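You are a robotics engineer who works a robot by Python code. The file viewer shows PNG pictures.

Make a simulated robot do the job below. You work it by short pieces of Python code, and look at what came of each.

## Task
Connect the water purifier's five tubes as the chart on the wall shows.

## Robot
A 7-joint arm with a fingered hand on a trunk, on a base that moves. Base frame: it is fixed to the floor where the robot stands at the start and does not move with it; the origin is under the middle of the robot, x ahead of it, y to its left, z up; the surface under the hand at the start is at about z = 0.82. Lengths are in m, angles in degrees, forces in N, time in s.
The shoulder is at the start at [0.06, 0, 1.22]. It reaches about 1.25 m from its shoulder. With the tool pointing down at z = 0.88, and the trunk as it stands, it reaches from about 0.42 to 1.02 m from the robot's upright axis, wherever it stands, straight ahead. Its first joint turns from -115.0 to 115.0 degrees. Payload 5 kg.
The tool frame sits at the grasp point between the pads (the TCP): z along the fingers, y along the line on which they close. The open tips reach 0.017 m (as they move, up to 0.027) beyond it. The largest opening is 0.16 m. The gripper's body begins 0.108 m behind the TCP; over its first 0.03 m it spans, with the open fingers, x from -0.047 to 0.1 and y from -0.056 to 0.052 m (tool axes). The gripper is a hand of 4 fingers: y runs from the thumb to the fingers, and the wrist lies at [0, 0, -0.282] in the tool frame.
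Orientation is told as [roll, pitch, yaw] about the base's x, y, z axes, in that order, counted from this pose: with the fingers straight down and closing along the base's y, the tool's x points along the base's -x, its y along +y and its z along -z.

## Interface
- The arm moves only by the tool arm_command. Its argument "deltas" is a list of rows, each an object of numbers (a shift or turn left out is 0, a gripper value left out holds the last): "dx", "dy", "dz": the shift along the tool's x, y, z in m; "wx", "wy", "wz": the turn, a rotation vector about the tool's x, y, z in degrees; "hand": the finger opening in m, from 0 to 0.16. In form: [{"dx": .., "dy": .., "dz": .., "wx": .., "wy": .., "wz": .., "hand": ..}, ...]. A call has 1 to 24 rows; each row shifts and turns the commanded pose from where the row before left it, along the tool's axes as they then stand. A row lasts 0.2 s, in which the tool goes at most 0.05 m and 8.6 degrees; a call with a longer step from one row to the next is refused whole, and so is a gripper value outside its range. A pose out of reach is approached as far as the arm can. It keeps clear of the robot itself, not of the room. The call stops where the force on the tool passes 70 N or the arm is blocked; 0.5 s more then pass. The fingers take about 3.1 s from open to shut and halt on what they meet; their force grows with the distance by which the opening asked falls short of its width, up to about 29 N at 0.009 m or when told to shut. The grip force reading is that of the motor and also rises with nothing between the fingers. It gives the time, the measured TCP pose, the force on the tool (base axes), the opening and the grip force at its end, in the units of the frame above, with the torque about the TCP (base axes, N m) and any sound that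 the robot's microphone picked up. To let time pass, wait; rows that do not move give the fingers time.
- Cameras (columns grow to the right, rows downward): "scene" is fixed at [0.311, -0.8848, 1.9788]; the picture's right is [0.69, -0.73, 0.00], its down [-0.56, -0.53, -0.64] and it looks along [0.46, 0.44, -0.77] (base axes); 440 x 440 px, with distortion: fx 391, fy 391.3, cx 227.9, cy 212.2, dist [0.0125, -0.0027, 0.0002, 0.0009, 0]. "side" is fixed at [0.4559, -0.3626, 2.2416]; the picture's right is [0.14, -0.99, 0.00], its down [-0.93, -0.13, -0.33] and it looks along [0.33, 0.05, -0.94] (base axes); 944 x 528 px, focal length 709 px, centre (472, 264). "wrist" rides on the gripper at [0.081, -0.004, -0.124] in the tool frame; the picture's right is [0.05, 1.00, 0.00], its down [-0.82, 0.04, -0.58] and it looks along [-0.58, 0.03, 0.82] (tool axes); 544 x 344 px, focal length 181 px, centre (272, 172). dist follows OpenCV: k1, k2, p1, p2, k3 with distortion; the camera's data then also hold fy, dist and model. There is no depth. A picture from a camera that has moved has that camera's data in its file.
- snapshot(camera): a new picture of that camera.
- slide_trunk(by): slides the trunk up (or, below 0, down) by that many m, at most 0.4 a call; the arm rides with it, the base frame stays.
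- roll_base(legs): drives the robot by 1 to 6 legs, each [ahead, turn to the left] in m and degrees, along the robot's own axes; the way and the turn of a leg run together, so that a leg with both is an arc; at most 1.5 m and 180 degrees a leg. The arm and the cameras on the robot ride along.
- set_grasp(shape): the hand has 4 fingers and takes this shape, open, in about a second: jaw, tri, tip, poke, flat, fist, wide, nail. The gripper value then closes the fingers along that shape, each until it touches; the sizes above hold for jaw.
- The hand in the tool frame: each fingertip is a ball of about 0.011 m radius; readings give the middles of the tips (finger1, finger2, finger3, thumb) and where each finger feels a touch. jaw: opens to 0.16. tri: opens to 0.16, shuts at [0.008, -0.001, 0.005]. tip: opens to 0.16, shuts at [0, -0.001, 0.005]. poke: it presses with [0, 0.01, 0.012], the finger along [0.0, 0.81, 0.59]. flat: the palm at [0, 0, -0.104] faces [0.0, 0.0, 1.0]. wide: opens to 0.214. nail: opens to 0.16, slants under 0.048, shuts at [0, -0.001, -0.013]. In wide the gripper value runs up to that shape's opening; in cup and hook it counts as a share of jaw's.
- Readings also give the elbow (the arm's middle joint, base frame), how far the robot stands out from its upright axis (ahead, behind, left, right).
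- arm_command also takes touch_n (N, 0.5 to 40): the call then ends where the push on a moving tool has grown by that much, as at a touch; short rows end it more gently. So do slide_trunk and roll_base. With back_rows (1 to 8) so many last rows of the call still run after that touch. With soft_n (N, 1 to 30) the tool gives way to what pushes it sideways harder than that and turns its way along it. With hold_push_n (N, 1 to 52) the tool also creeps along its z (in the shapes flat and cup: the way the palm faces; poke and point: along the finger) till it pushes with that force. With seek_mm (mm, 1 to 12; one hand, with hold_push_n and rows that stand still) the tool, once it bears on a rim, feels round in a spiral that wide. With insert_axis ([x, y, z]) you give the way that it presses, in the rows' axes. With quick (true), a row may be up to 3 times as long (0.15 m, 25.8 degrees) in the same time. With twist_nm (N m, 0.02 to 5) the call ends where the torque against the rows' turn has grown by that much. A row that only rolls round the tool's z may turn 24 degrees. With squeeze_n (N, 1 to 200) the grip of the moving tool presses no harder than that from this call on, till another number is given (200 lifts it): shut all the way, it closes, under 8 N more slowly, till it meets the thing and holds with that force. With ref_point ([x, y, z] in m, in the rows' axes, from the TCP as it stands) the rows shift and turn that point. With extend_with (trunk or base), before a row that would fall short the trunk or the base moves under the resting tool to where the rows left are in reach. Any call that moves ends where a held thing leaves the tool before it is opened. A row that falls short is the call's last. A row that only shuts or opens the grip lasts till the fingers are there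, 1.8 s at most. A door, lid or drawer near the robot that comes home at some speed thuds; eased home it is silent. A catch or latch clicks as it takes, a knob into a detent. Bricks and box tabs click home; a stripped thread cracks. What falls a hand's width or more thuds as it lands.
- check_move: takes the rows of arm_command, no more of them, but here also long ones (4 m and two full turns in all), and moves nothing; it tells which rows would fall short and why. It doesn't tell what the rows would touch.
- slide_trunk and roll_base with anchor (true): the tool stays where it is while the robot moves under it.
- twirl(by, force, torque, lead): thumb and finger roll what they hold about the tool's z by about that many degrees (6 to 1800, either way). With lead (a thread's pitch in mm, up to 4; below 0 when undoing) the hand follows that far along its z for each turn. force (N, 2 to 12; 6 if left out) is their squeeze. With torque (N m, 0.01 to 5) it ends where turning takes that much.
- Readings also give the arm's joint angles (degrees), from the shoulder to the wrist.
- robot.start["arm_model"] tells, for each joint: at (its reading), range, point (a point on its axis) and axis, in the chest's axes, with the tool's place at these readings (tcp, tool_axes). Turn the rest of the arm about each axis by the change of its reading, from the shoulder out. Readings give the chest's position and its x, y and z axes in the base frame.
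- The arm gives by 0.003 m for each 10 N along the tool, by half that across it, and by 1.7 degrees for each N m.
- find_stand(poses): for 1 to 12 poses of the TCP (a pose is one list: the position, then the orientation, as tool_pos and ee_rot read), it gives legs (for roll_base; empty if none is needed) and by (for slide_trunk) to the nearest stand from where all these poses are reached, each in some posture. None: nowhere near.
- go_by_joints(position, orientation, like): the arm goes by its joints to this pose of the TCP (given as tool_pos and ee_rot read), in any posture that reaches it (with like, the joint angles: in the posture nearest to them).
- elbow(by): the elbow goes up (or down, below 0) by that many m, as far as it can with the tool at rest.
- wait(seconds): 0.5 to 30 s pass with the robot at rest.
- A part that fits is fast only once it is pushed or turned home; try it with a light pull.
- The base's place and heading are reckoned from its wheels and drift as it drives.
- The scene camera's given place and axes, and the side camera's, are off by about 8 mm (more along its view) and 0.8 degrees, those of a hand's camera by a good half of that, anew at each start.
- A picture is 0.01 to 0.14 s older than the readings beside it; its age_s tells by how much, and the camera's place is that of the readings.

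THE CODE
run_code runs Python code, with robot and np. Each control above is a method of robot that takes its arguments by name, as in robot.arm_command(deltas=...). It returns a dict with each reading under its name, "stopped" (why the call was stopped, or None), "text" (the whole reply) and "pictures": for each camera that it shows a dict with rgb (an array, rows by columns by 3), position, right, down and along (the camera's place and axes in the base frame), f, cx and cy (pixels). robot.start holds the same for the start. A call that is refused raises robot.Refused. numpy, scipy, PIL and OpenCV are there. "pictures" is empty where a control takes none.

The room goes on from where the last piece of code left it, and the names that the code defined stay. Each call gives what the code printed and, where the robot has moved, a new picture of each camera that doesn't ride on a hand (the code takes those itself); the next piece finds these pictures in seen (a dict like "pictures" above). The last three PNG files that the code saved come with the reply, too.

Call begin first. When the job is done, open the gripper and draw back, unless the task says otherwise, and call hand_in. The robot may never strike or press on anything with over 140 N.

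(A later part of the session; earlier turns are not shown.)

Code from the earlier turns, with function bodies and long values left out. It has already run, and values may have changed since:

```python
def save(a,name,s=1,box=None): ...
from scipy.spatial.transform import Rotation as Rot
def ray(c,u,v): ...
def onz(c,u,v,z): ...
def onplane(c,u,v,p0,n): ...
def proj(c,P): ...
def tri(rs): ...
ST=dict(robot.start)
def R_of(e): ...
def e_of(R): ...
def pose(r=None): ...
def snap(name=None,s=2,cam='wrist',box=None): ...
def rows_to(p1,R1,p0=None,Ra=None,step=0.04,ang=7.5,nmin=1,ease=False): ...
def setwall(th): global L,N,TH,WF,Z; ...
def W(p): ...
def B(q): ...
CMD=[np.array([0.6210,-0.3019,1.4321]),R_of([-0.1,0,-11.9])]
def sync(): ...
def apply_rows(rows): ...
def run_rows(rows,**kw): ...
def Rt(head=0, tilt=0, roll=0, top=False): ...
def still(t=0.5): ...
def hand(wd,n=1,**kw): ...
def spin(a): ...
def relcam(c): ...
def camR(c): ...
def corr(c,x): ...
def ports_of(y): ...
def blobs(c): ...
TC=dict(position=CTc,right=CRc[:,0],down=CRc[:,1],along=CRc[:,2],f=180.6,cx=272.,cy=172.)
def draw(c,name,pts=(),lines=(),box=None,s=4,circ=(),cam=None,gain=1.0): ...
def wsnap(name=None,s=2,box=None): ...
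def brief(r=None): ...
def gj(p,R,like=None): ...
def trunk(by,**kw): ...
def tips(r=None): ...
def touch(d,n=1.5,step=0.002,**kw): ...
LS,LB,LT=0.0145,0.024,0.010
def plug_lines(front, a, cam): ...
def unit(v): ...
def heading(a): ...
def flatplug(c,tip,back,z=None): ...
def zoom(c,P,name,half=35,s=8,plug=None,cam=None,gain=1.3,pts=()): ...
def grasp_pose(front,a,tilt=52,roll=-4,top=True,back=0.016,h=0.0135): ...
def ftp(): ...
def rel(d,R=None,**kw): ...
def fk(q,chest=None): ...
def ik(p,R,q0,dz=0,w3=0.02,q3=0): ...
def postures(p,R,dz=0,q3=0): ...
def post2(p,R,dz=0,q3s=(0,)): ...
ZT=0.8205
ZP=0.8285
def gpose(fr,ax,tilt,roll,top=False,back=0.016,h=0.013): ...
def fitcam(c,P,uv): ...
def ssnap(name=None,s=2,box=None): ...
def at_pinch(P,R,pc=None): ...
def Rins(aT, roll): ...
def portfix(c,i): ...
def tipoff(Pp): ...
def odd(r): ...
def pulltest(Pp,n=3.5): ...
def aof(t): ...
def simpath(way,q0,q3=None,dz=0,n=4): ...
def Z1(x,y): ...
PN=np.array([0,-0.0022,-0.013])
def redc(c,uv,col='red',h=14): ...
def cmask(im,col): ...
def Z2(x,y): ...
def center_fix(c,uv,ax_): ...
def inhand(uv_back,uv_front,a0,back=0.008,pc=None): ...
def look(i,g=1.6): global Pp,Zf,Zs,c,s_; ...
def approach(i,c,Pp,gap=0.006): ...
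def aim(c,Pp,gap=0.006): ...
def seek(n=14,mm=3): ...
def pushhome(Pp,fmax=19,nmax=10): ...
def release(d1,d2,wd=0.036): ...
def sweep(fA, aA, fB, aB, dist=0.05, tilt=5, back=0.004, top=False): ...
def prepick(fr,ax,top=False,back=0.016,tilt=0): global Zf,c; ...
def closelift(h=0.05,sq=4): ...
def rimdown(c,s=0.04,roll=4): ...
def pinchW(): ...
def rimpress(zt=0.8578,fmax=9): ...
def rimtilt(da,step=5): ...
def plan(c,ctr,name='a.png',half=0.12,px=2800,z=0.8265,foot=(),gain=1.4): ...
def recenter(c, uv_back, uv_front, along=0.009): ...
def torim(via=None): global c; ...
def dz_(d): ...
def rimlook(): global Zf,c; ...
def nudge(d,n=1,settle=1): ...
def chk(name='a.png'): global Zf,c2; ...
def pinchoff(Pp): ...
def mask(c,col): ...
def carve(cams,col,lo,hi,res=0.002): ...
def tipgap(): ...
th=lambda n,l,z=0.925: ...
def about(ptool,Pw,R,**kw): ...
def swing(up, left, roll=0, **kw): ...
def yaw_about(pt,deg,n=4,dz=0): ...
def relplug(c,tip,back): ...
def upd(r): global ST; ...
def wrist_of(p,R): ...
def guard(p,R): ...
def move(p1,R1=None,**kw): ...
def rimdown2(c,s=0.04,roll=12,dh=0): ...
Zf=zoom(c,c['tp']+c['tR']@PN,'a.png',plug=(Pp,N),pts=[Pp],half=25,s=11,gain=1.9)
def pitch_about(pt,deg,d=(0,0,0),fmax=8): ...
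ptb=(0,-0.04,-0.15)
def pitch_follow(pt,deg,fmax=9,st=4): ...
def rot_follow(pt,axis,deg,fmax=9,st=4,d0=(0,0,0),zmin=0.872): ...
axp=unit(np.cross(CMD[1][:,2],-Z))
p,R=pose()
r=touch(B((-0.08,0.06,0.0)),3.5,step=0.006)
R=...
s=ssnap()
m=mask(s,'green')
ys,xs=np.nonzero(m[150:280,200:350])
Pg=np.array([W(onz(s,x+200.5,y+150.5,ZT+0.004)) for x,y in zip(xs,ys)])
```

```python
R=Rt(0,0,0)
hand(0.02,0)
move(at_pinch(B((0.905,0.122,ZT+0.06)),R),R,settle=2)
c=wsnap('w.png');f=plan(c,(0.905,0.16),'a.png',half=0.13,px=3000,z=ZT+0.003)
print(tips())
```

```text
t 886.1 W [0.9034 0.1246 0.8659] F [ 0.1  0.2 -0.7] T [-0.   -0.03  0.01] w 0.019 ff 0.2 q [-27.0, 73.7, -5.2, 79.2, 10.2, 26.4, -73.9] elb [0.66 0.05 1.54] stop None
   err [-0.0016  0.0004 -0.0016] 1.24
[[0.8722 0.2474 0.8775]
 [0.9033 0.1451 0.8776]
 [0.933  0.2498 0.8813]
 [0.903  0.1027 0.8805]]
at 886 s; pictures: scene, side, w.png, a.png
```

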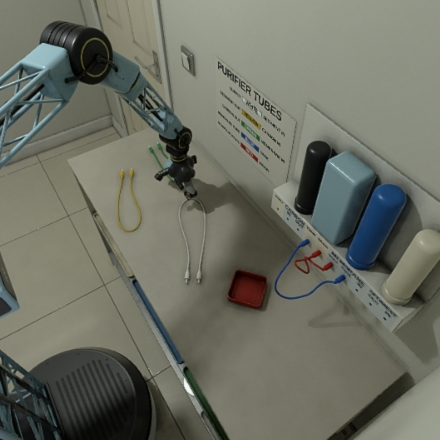

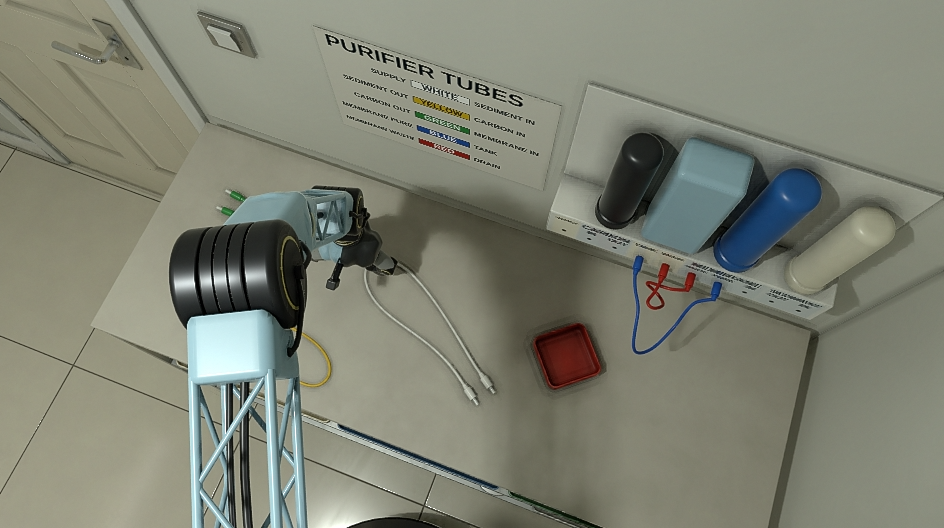

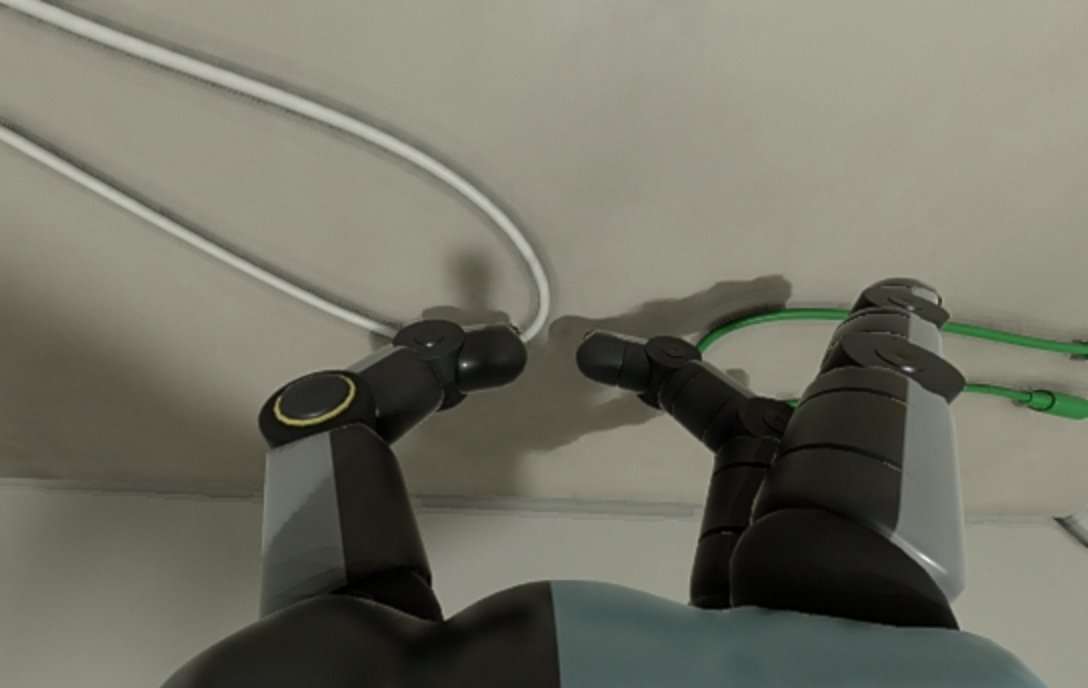

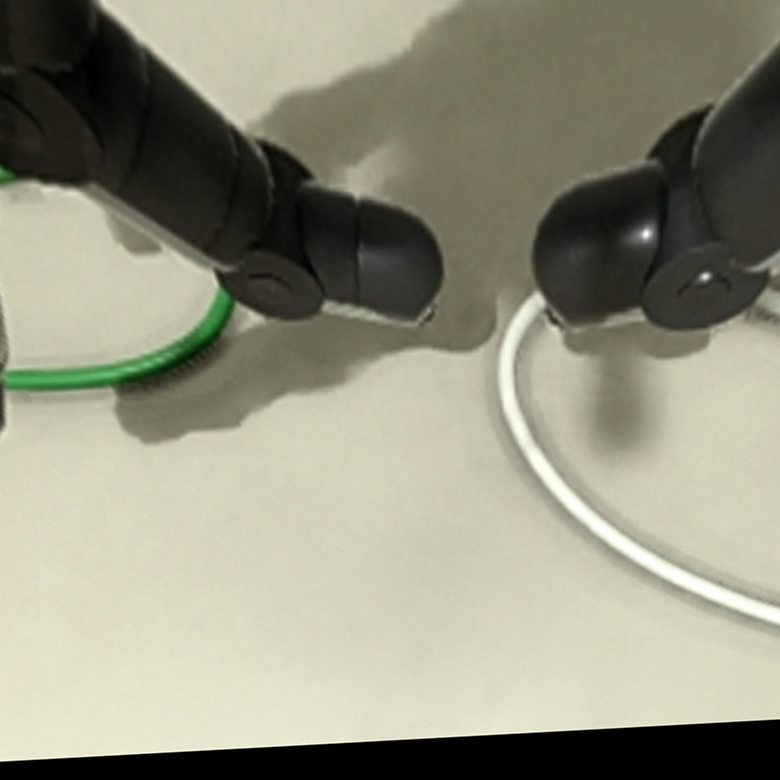

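```python
def tubepinch(c,P,head,roll=0,sq=4):
    R=Rt(head,0,roll);off=CMD[0]-c['tp'];g=np.array([P[0],P[1],ZT+0.026])
    move(at_pinch(g,R)+off,R,quiet=True,step=0.02)
    r=touch(-Z*0.022,1.8,step=0.0015);print(r['stopped'] is not None,tips()[:,2],r.get('touch'))
    run_rows([{'hand':0.0}],squeeze_n=sq);print('gap',tipgap())
    for k in range(2): dz_(0.008)
    print('gap',tipgap(),W(ST['wrist_force']).round(1))
P=f(507,370);print(W(P))
tubepinch(c,P,0)
c=wsnap('w.png')
```

```text
[0.9117 0.121  0.8285]
True [0.8303 0.8301 0.834  0.8325] [None, [0.0045, 0.0156, -0.0011], None, [0.0006, -0.0228, -0.0009]]
gap 30.3
gap 23.2 [ 0.3 -0.4 -0.2]
at 893 s; pictures: scene, side, w.png
```

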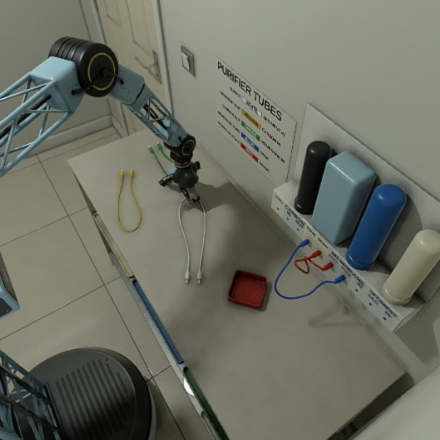

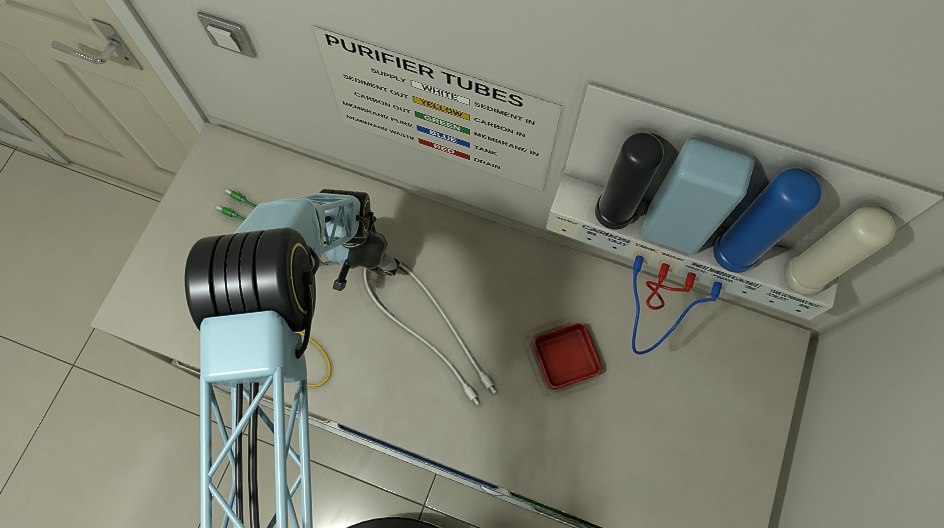

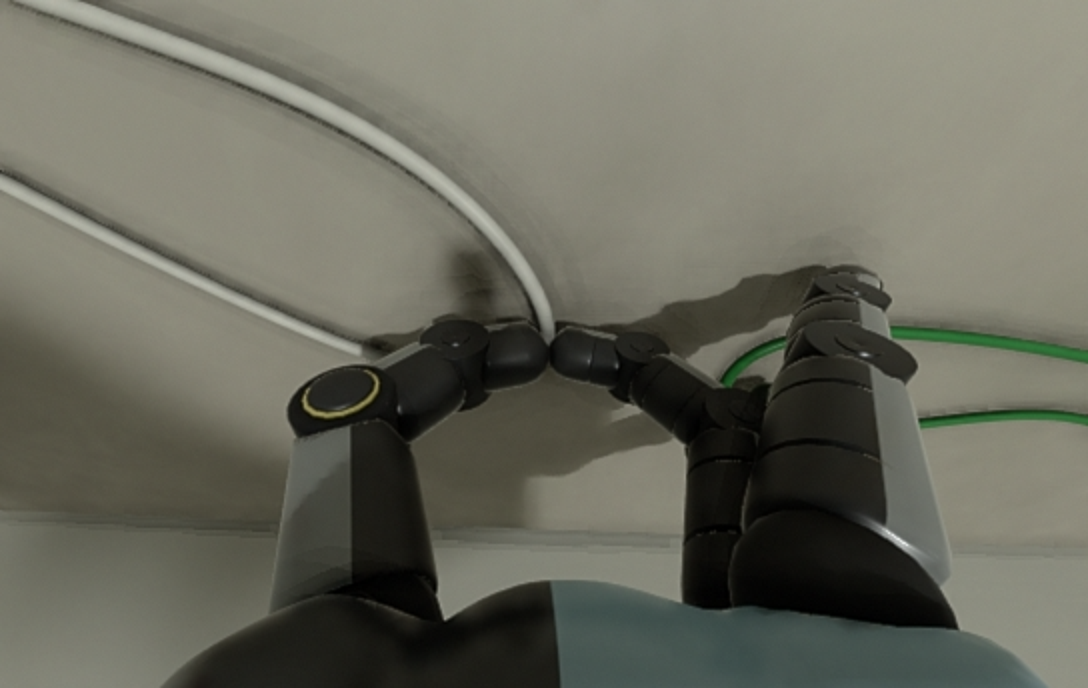

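```python
R=Rt(20,0,0);move(at_pinch(B((0.81,0.095,ZT+0.04)),R),R,step=0.015,quiet=True);print(tipgap())
c=wsnap('w.png')
R=Rt(38,0,0);move(at_pinch(B((0.695,0.06,ZT+0.04)),R),R,step=0.015,quiet=True);print(tipgap())
c=wsnap('a.png')
```

```text
23.2
23.2
at 897 s; pictures: scene, side, w.png, a.png
```

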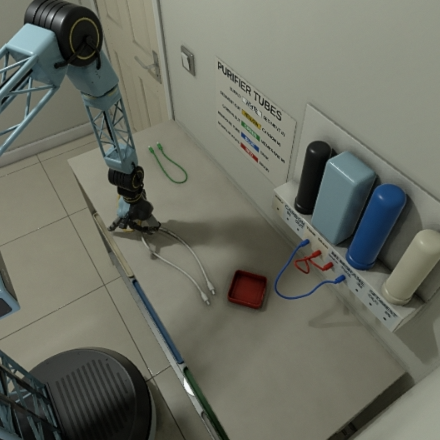

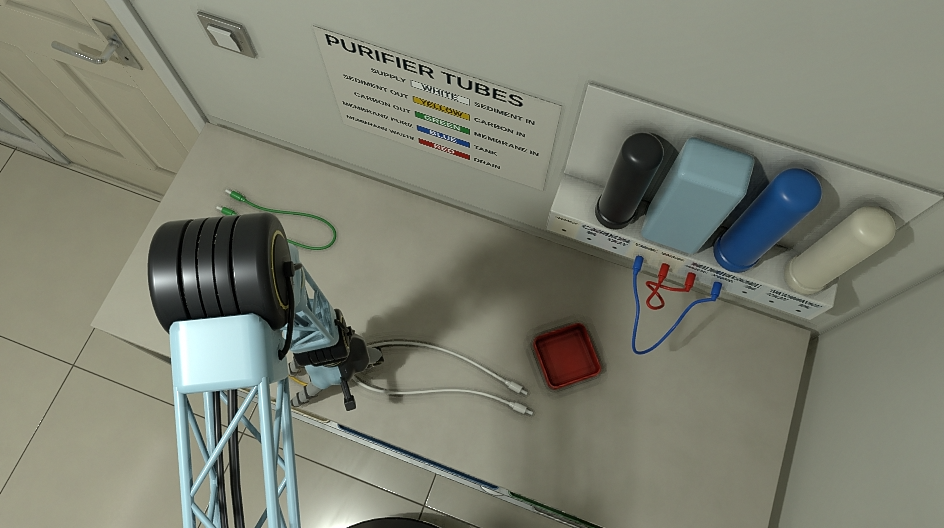

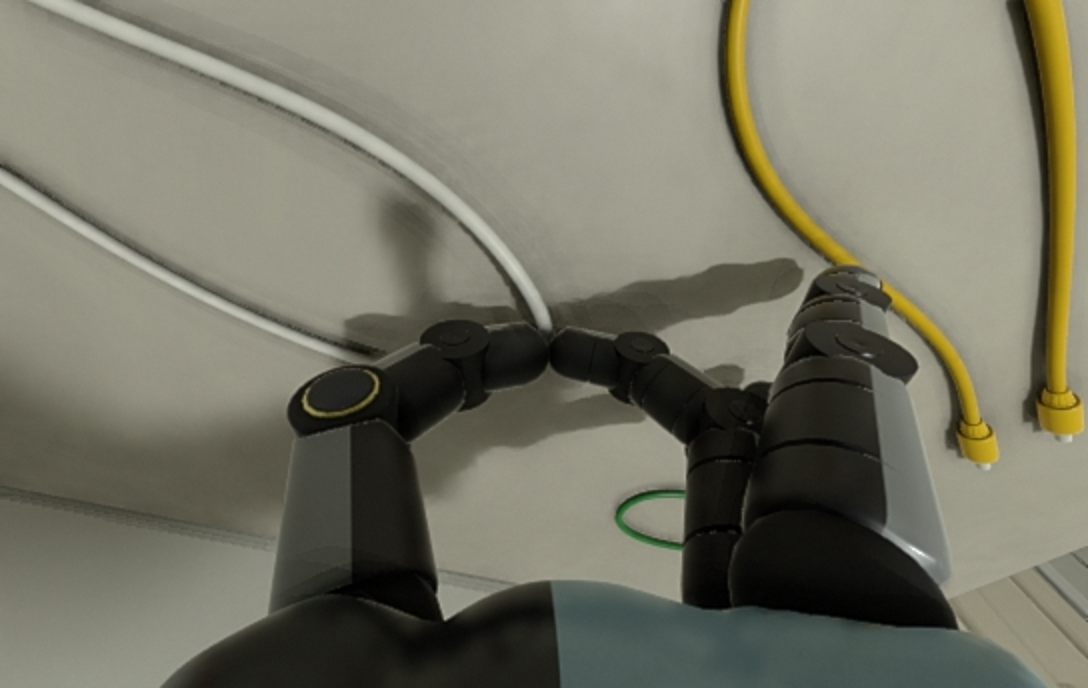

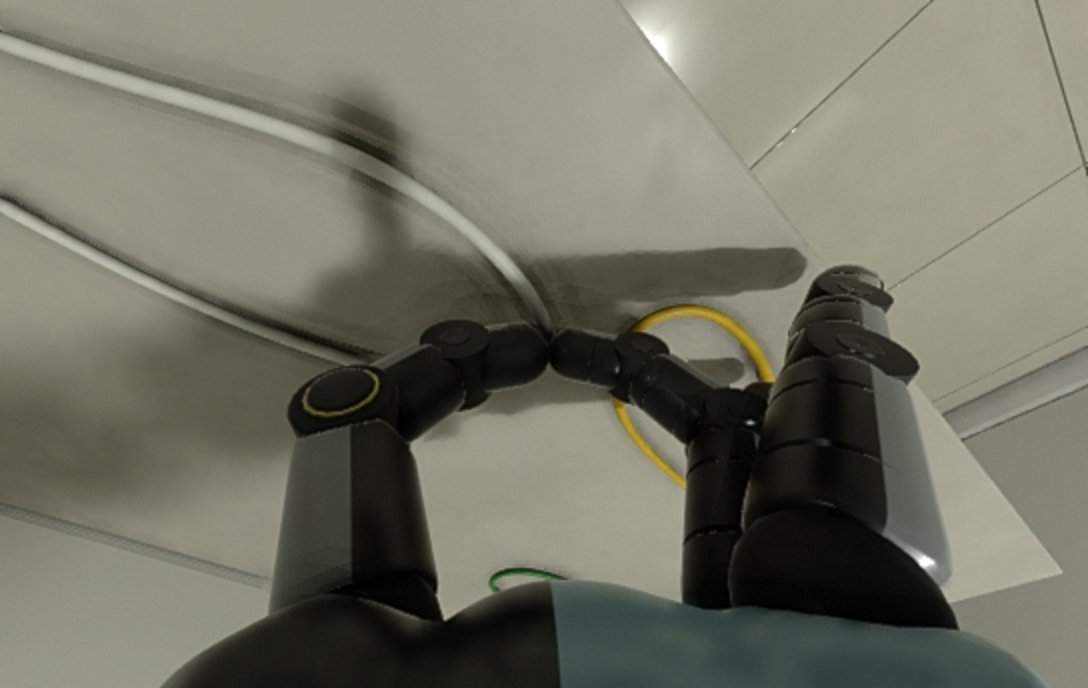

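```python
R=Rt(10,0,0);move(at_pinch(B((0.675,0.10,ZT+0.06)),R),R,step=0.012,quiet=True)
move(at_pinch(B((0.675,0.06,ZT+0.025)),R),R,step=0.008,quiet=True);print(tipgap())
s=ssnap();f=plan(s,(0.8,-0.1),'a.png',half=0.3,px=1500,gain=1.3)
```

```text
23.2
at 900 s; pictures: scene, side, a.png
```

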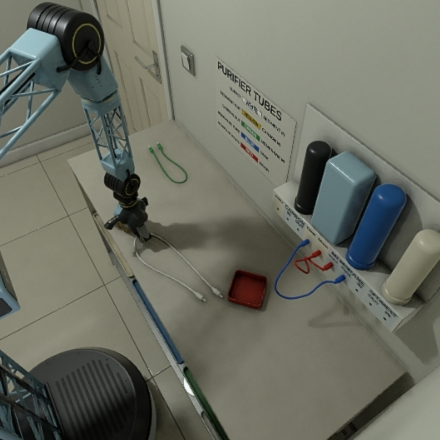

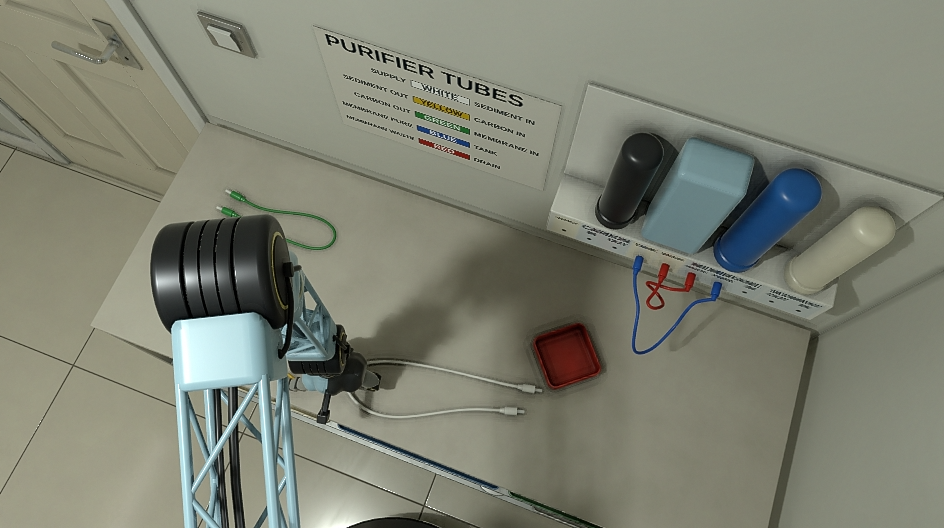

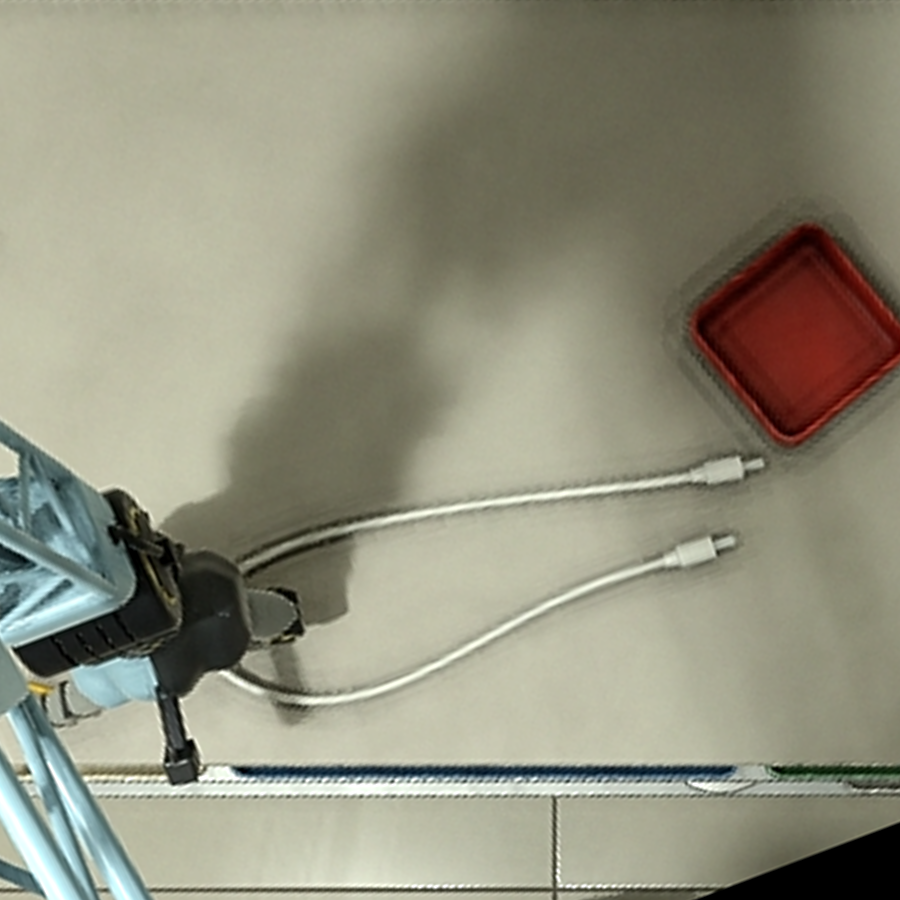

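```python
R=Rt(15,0,0);move(at_pinch(B((0.745,0.125,ZT+0.025)),R),R,step=0.01,quiet=True)
dz_(-0.006);hand(0.02,1);rel((0,0,0.06),quiet=True)
R=Rt(0,0,0);move(at_pinch(B((0.94,0.213,ZT+0.06)),R),R,settle=3)
c=wsnap('w.png');f=plan(c,(0.94,0.25),'a.png',half=0.13,px=3000,z=ZT+0.003)
```

```text
t 908.7 W [0.9405 0.216  0.8685] F [-0.3 -0.3  0.7] T [0.02 0.01 0.01] w 0.0196 ff 0.0 q [-33.3, 79.9, -9.7, 62.2, 15.4, 39.0, -70.6] elb [0.64 0.1  1.48] stop None
   err [0.0005 0.0008 0.001 ] 0.10
at 909 s; pictures: scene, side, w.png, a.png
```

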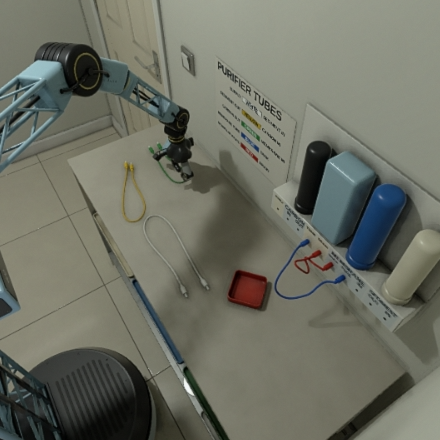

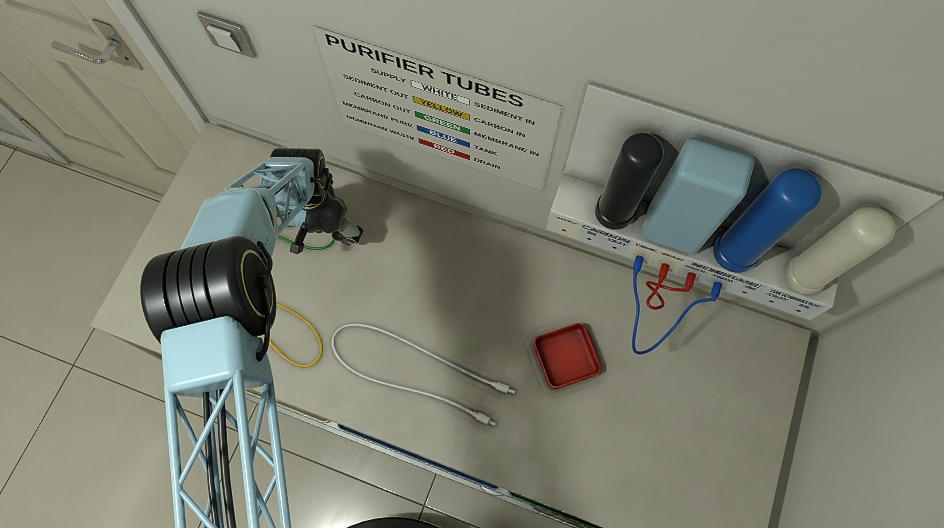

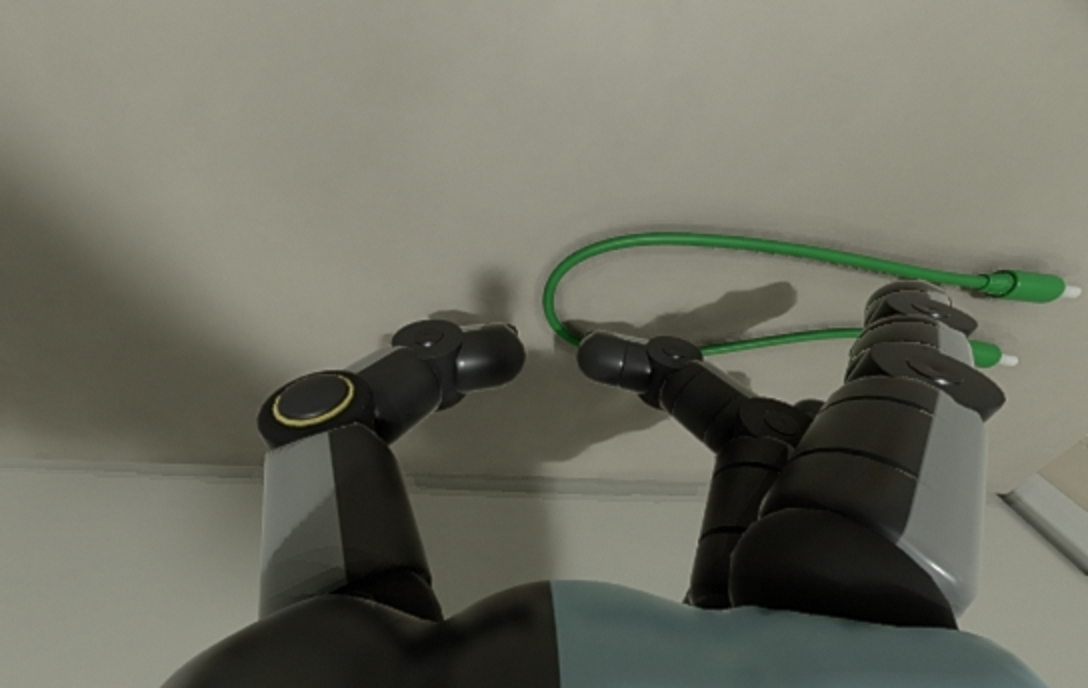

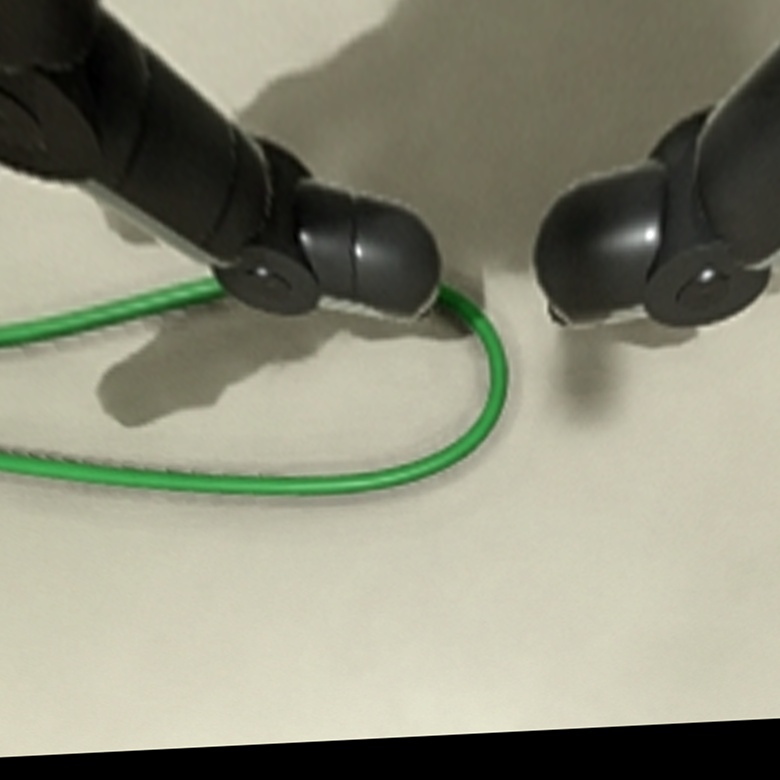

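```python
P=f(499,375);print(W(P))
tubepinch(c,P,-12)
R=Rt(-12,0,0);move(at_pinch(B((0.965,-0.02,ZT+0.028)),R),R,step=0.015,quiet=True);print(tipgap())
c=wsnap('w.png')
dz_(-0.008);hand(0.02,1);rel((0,0,0.07),quiet=True)
R=Rt(80,0,0);move(at_pinch(B((0.96,0.21,ZT+0.075)),R),R,settle=3);hand(0.16,2)
c=wsnap('w.png');f=plan(c,(0.93,0.18),'a.png',half=0.13,px=3000,z=ZP)
```

```text
[0.945  0.2137 0.8285]
True [0.8328 0.831  0.8303 0.8333] [None, None, None, [-0.0001, -0.0228, -0.0007]]
gap 29.8
gap 22.0 [-0.8 -0.3 -0.4]
22.0
t 926.1 W [0.9583 0.2098 0.88  ] F [-0.1  0.8  0. ] T [ 0.01 -0.03 -0.01] w 0.0193 ff 0.1 q [-22.2, 79.6, 9.8, 60.2, -14.2, 41.0, -135.0] elb [0.68 0.02 1.48] stop None
   err [ 0.0004 -0.0006 -0.0025] 0.50
at 929 s; pictures: scene, side, w.png, a.png
```

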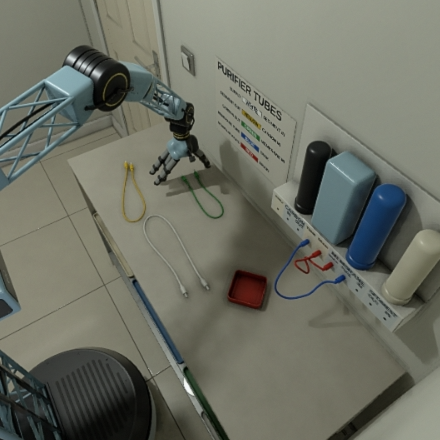

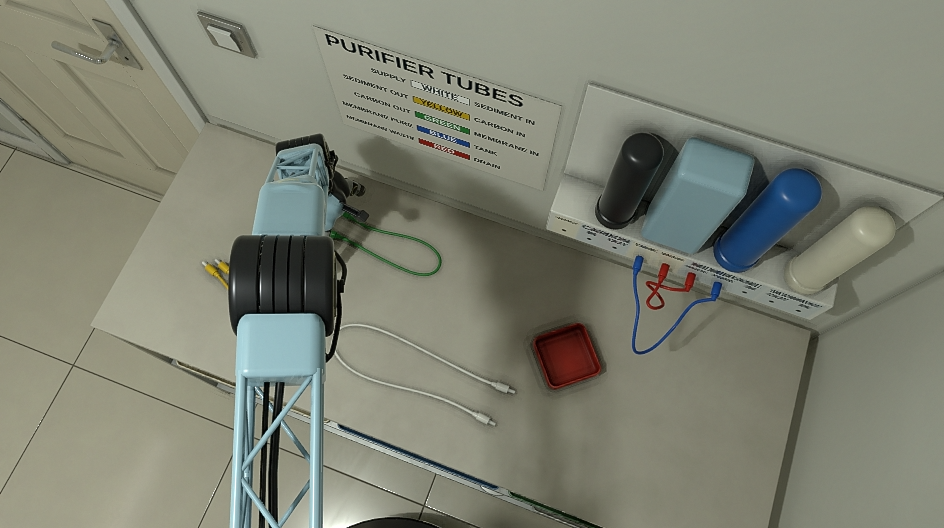

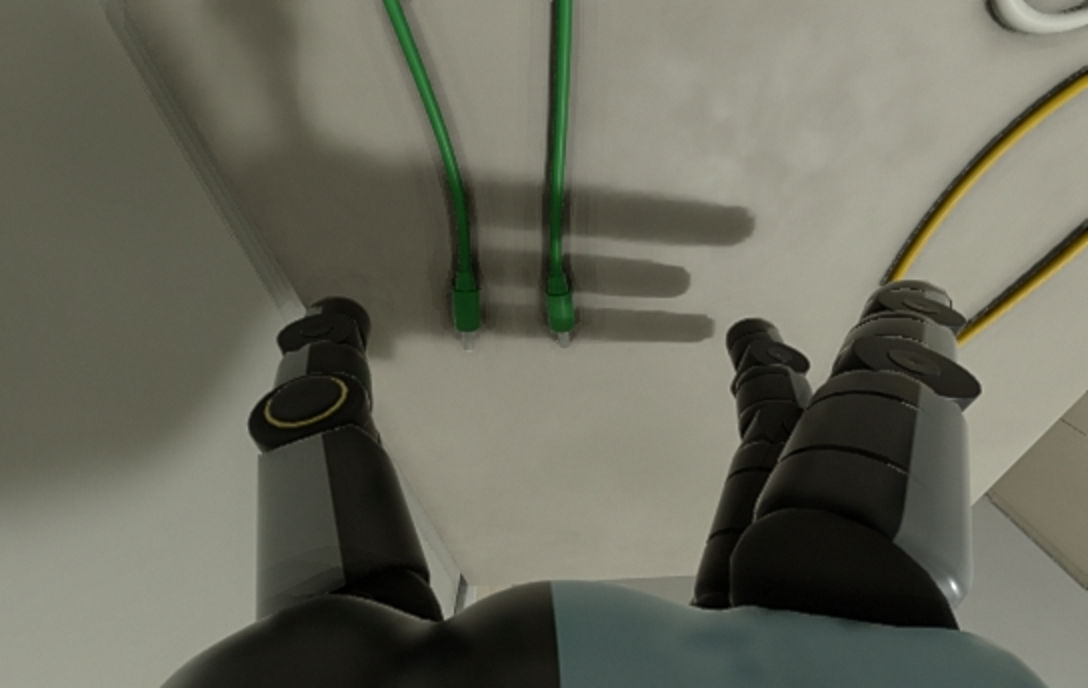

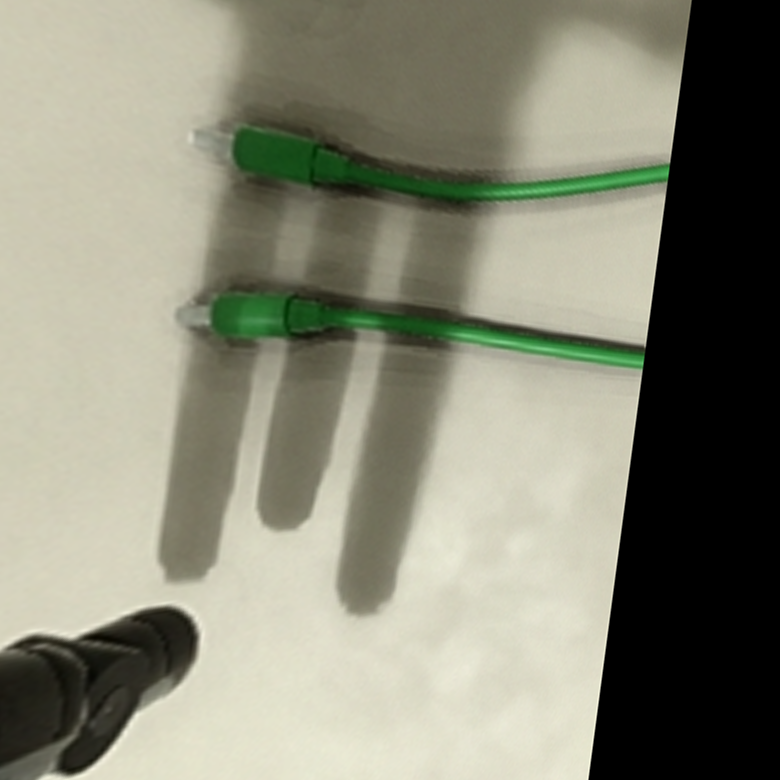

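```python
def poke(mid,head,d,z=0.0135):
    R=Rt(head,0,2);g=B((mid[0],mid[1],ZT+z))
    move(at_pinch(g+Z*0.03,R),R,quiet=True,settle=3)
    r=touch(-Z*0.03,2.0,step=0.002);print(tips()[[1,3]],r['stopped'],r.get('touch'))
    move(CMD[0]+B(d),step=0.005,quiet=True);print(W(ST['wrist_force']).round(1))
    move(CMD[0]-unit(B(d))*0.008+Z*0.008,step=0.01,quiet=True)
    move(CMD[0]+Z*0.04,quiet=True)
hand(0.004,1)
poke((0.981,0.218),-5,(-0.038,0.002,0))
hand(0.028,0)
R=Rt(78,0,0);move(at_pinch(B((1.005,0.21,ZT+0.06)),R),R,settle=3)
c=wsnap('w.png');f=plan(c,(0.97,0.2),'a.png',half=0.13,px=3000,z=ZP)
```

```text
[[0.982  0.2307 0.8324]
 [0.9794 0.204  0.8338]] None None
[ 0.  -0.7  0.5]
t 950.0 W [1.0037 0.2099 0.867 ] F [ 0.3 -0.   0.4] T [-0.04 -0.02  0.03] w 0.0261 ff 0.1 q [-21.0, 86.0, 12.3, 46.6, -16.1, 48.7, -135.0] elb [0.68 0.02 1.42] stop None
   err [ 0.0008 -0.0006 -0.0005] 0.43
at 950 s; pictures: scene, side, w.png, a.png
```

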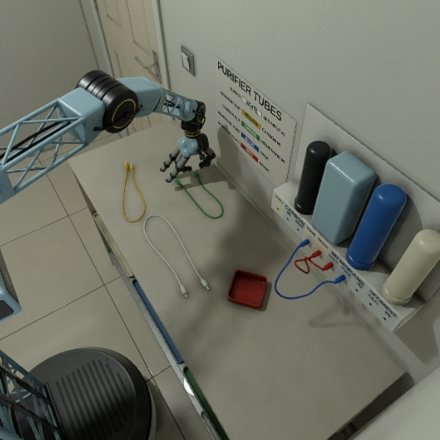

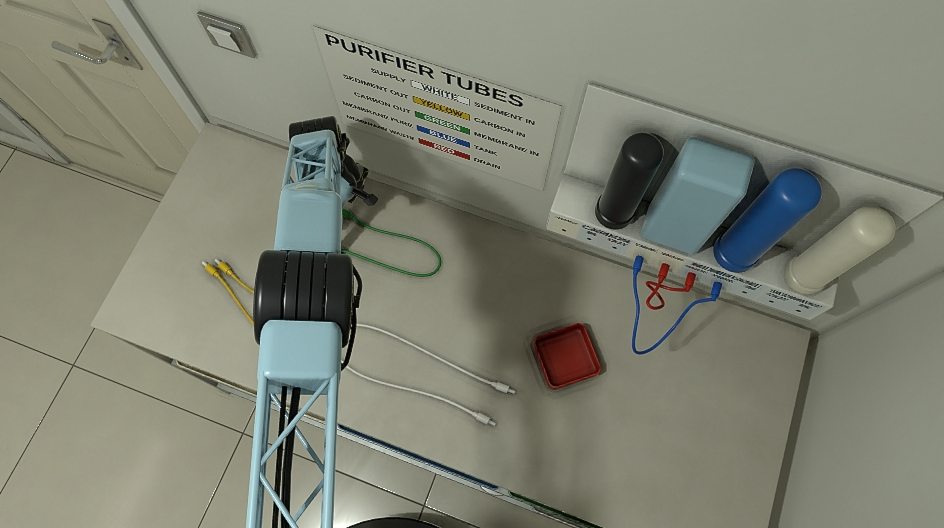

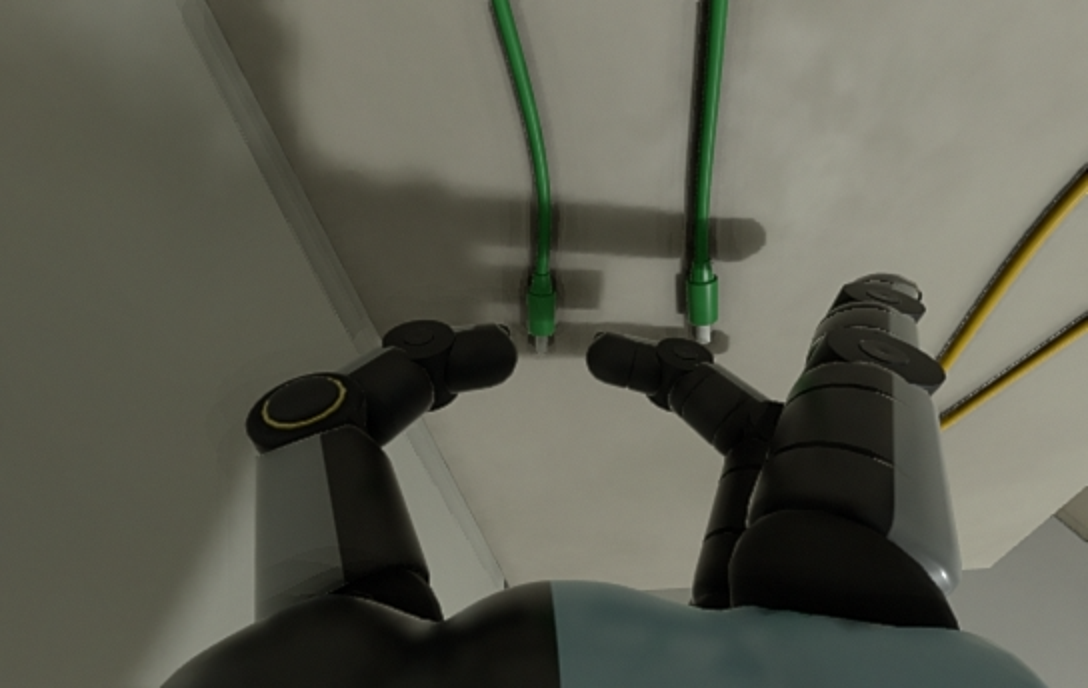

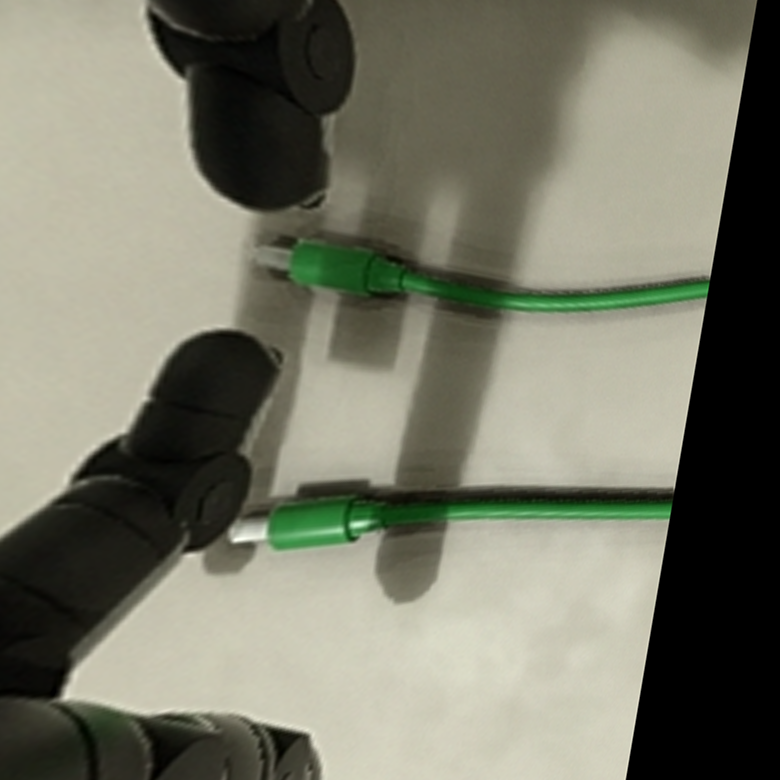

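```python
T_,K_=f(255,254),f(371,273);ax=unit(T_-K_);fr=(T_+K_)/2+ax*((LS+LB)/2-LS);print(W(fr),heading(ax))
prepick(fr,ax,back=0.017)
```

```text
[1.0129 0.2304 0.8285] 80.69794528870099
True [0.8313 0.8312 0.8338 0.8336] [None, None, None, [-0.0001, -0.0269, -0.0014]]
a.png origin (np.int64(244), np.int64(156)) scale 10
at 954 s; pictures: scene, side, a.png
```

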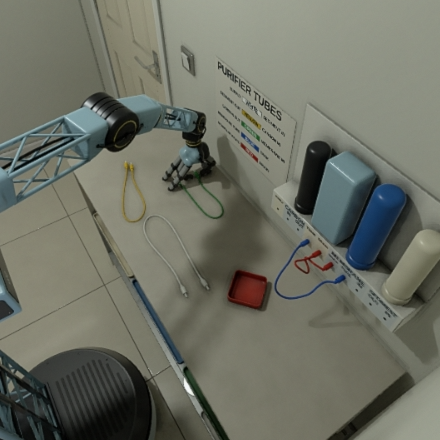

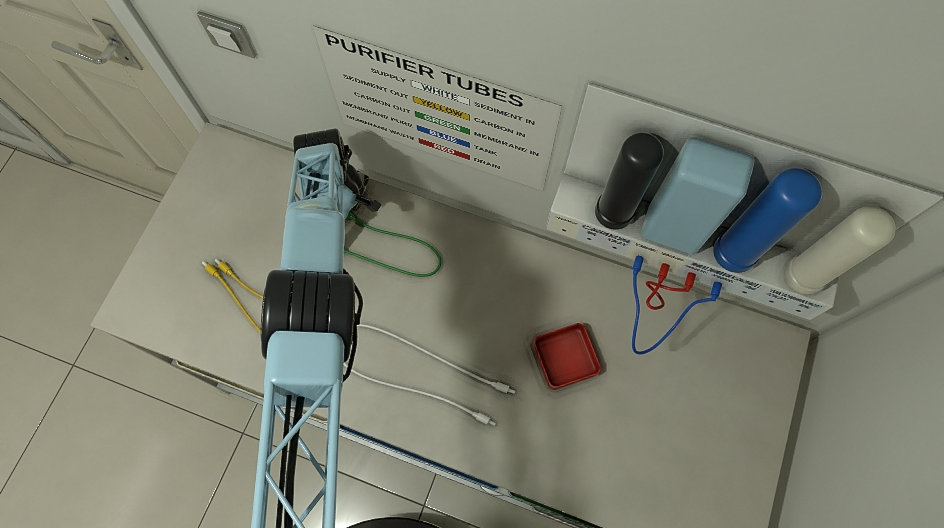

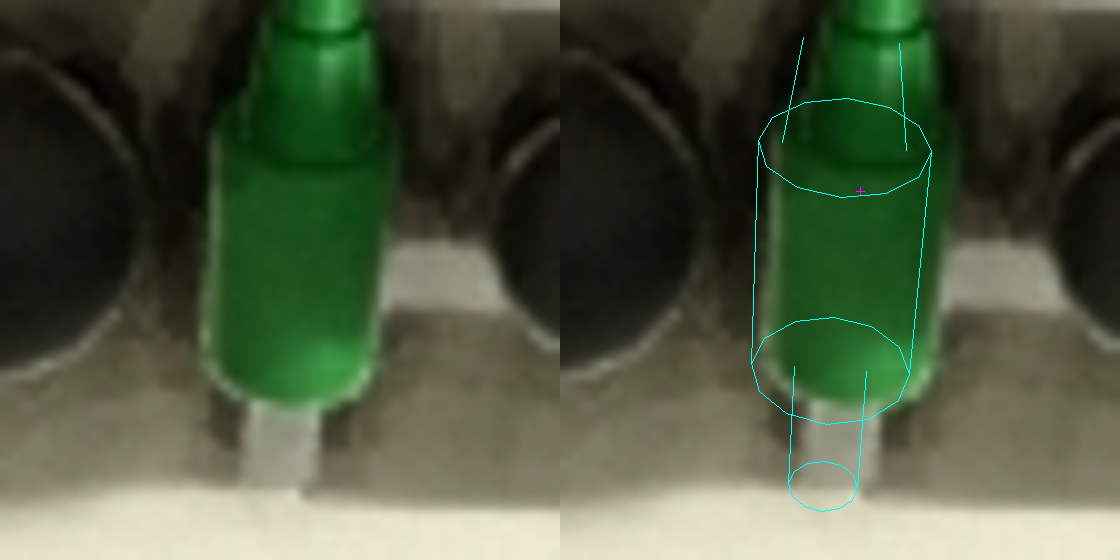

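```python
recenter(c,Zf(307,128),Zf(292,355),along=0.007)
print(closelift(0.05))
c=wsnap('w.png');Zf=zoom(c,PN,'a.png',plug=(PN+aof(0)*0.016+np.array([0,0,0.004]),aof(0)),cam=TC,half=25,s=11,gain=1.7,pts=[PN])
```

```text
shift [-0.0002 -0.0005  0.    ] len 0.024129450799701906
   w 0.0196 ff 0.1 [[0.0296, 0.1213, -0.0122], [-0.0003, 0.0192, -0.012], [-0.0299, 0.1252, -0.0148], [0.0002, -0.0207, -0.0143]] [None, None, None, [-0.0003, -0.0206, -0.0011]]
   w 0.0111 ff 3.8 [[0.0297, 0.108, -0.0024], [0.0, 0.015, -0.0116], [-0.0303, 0.1093, -0.004], [-0.0012, -0.0186, -0.014]] [None, [-0.0007, 0.0061, -0.0097], None, [-0.0005, -0.008, -0.0108]]
True
a.png origin (np.int64(248), np.int64(154)) scale 11
at 957 s; pictures: scene, side, w.png, a.png
```

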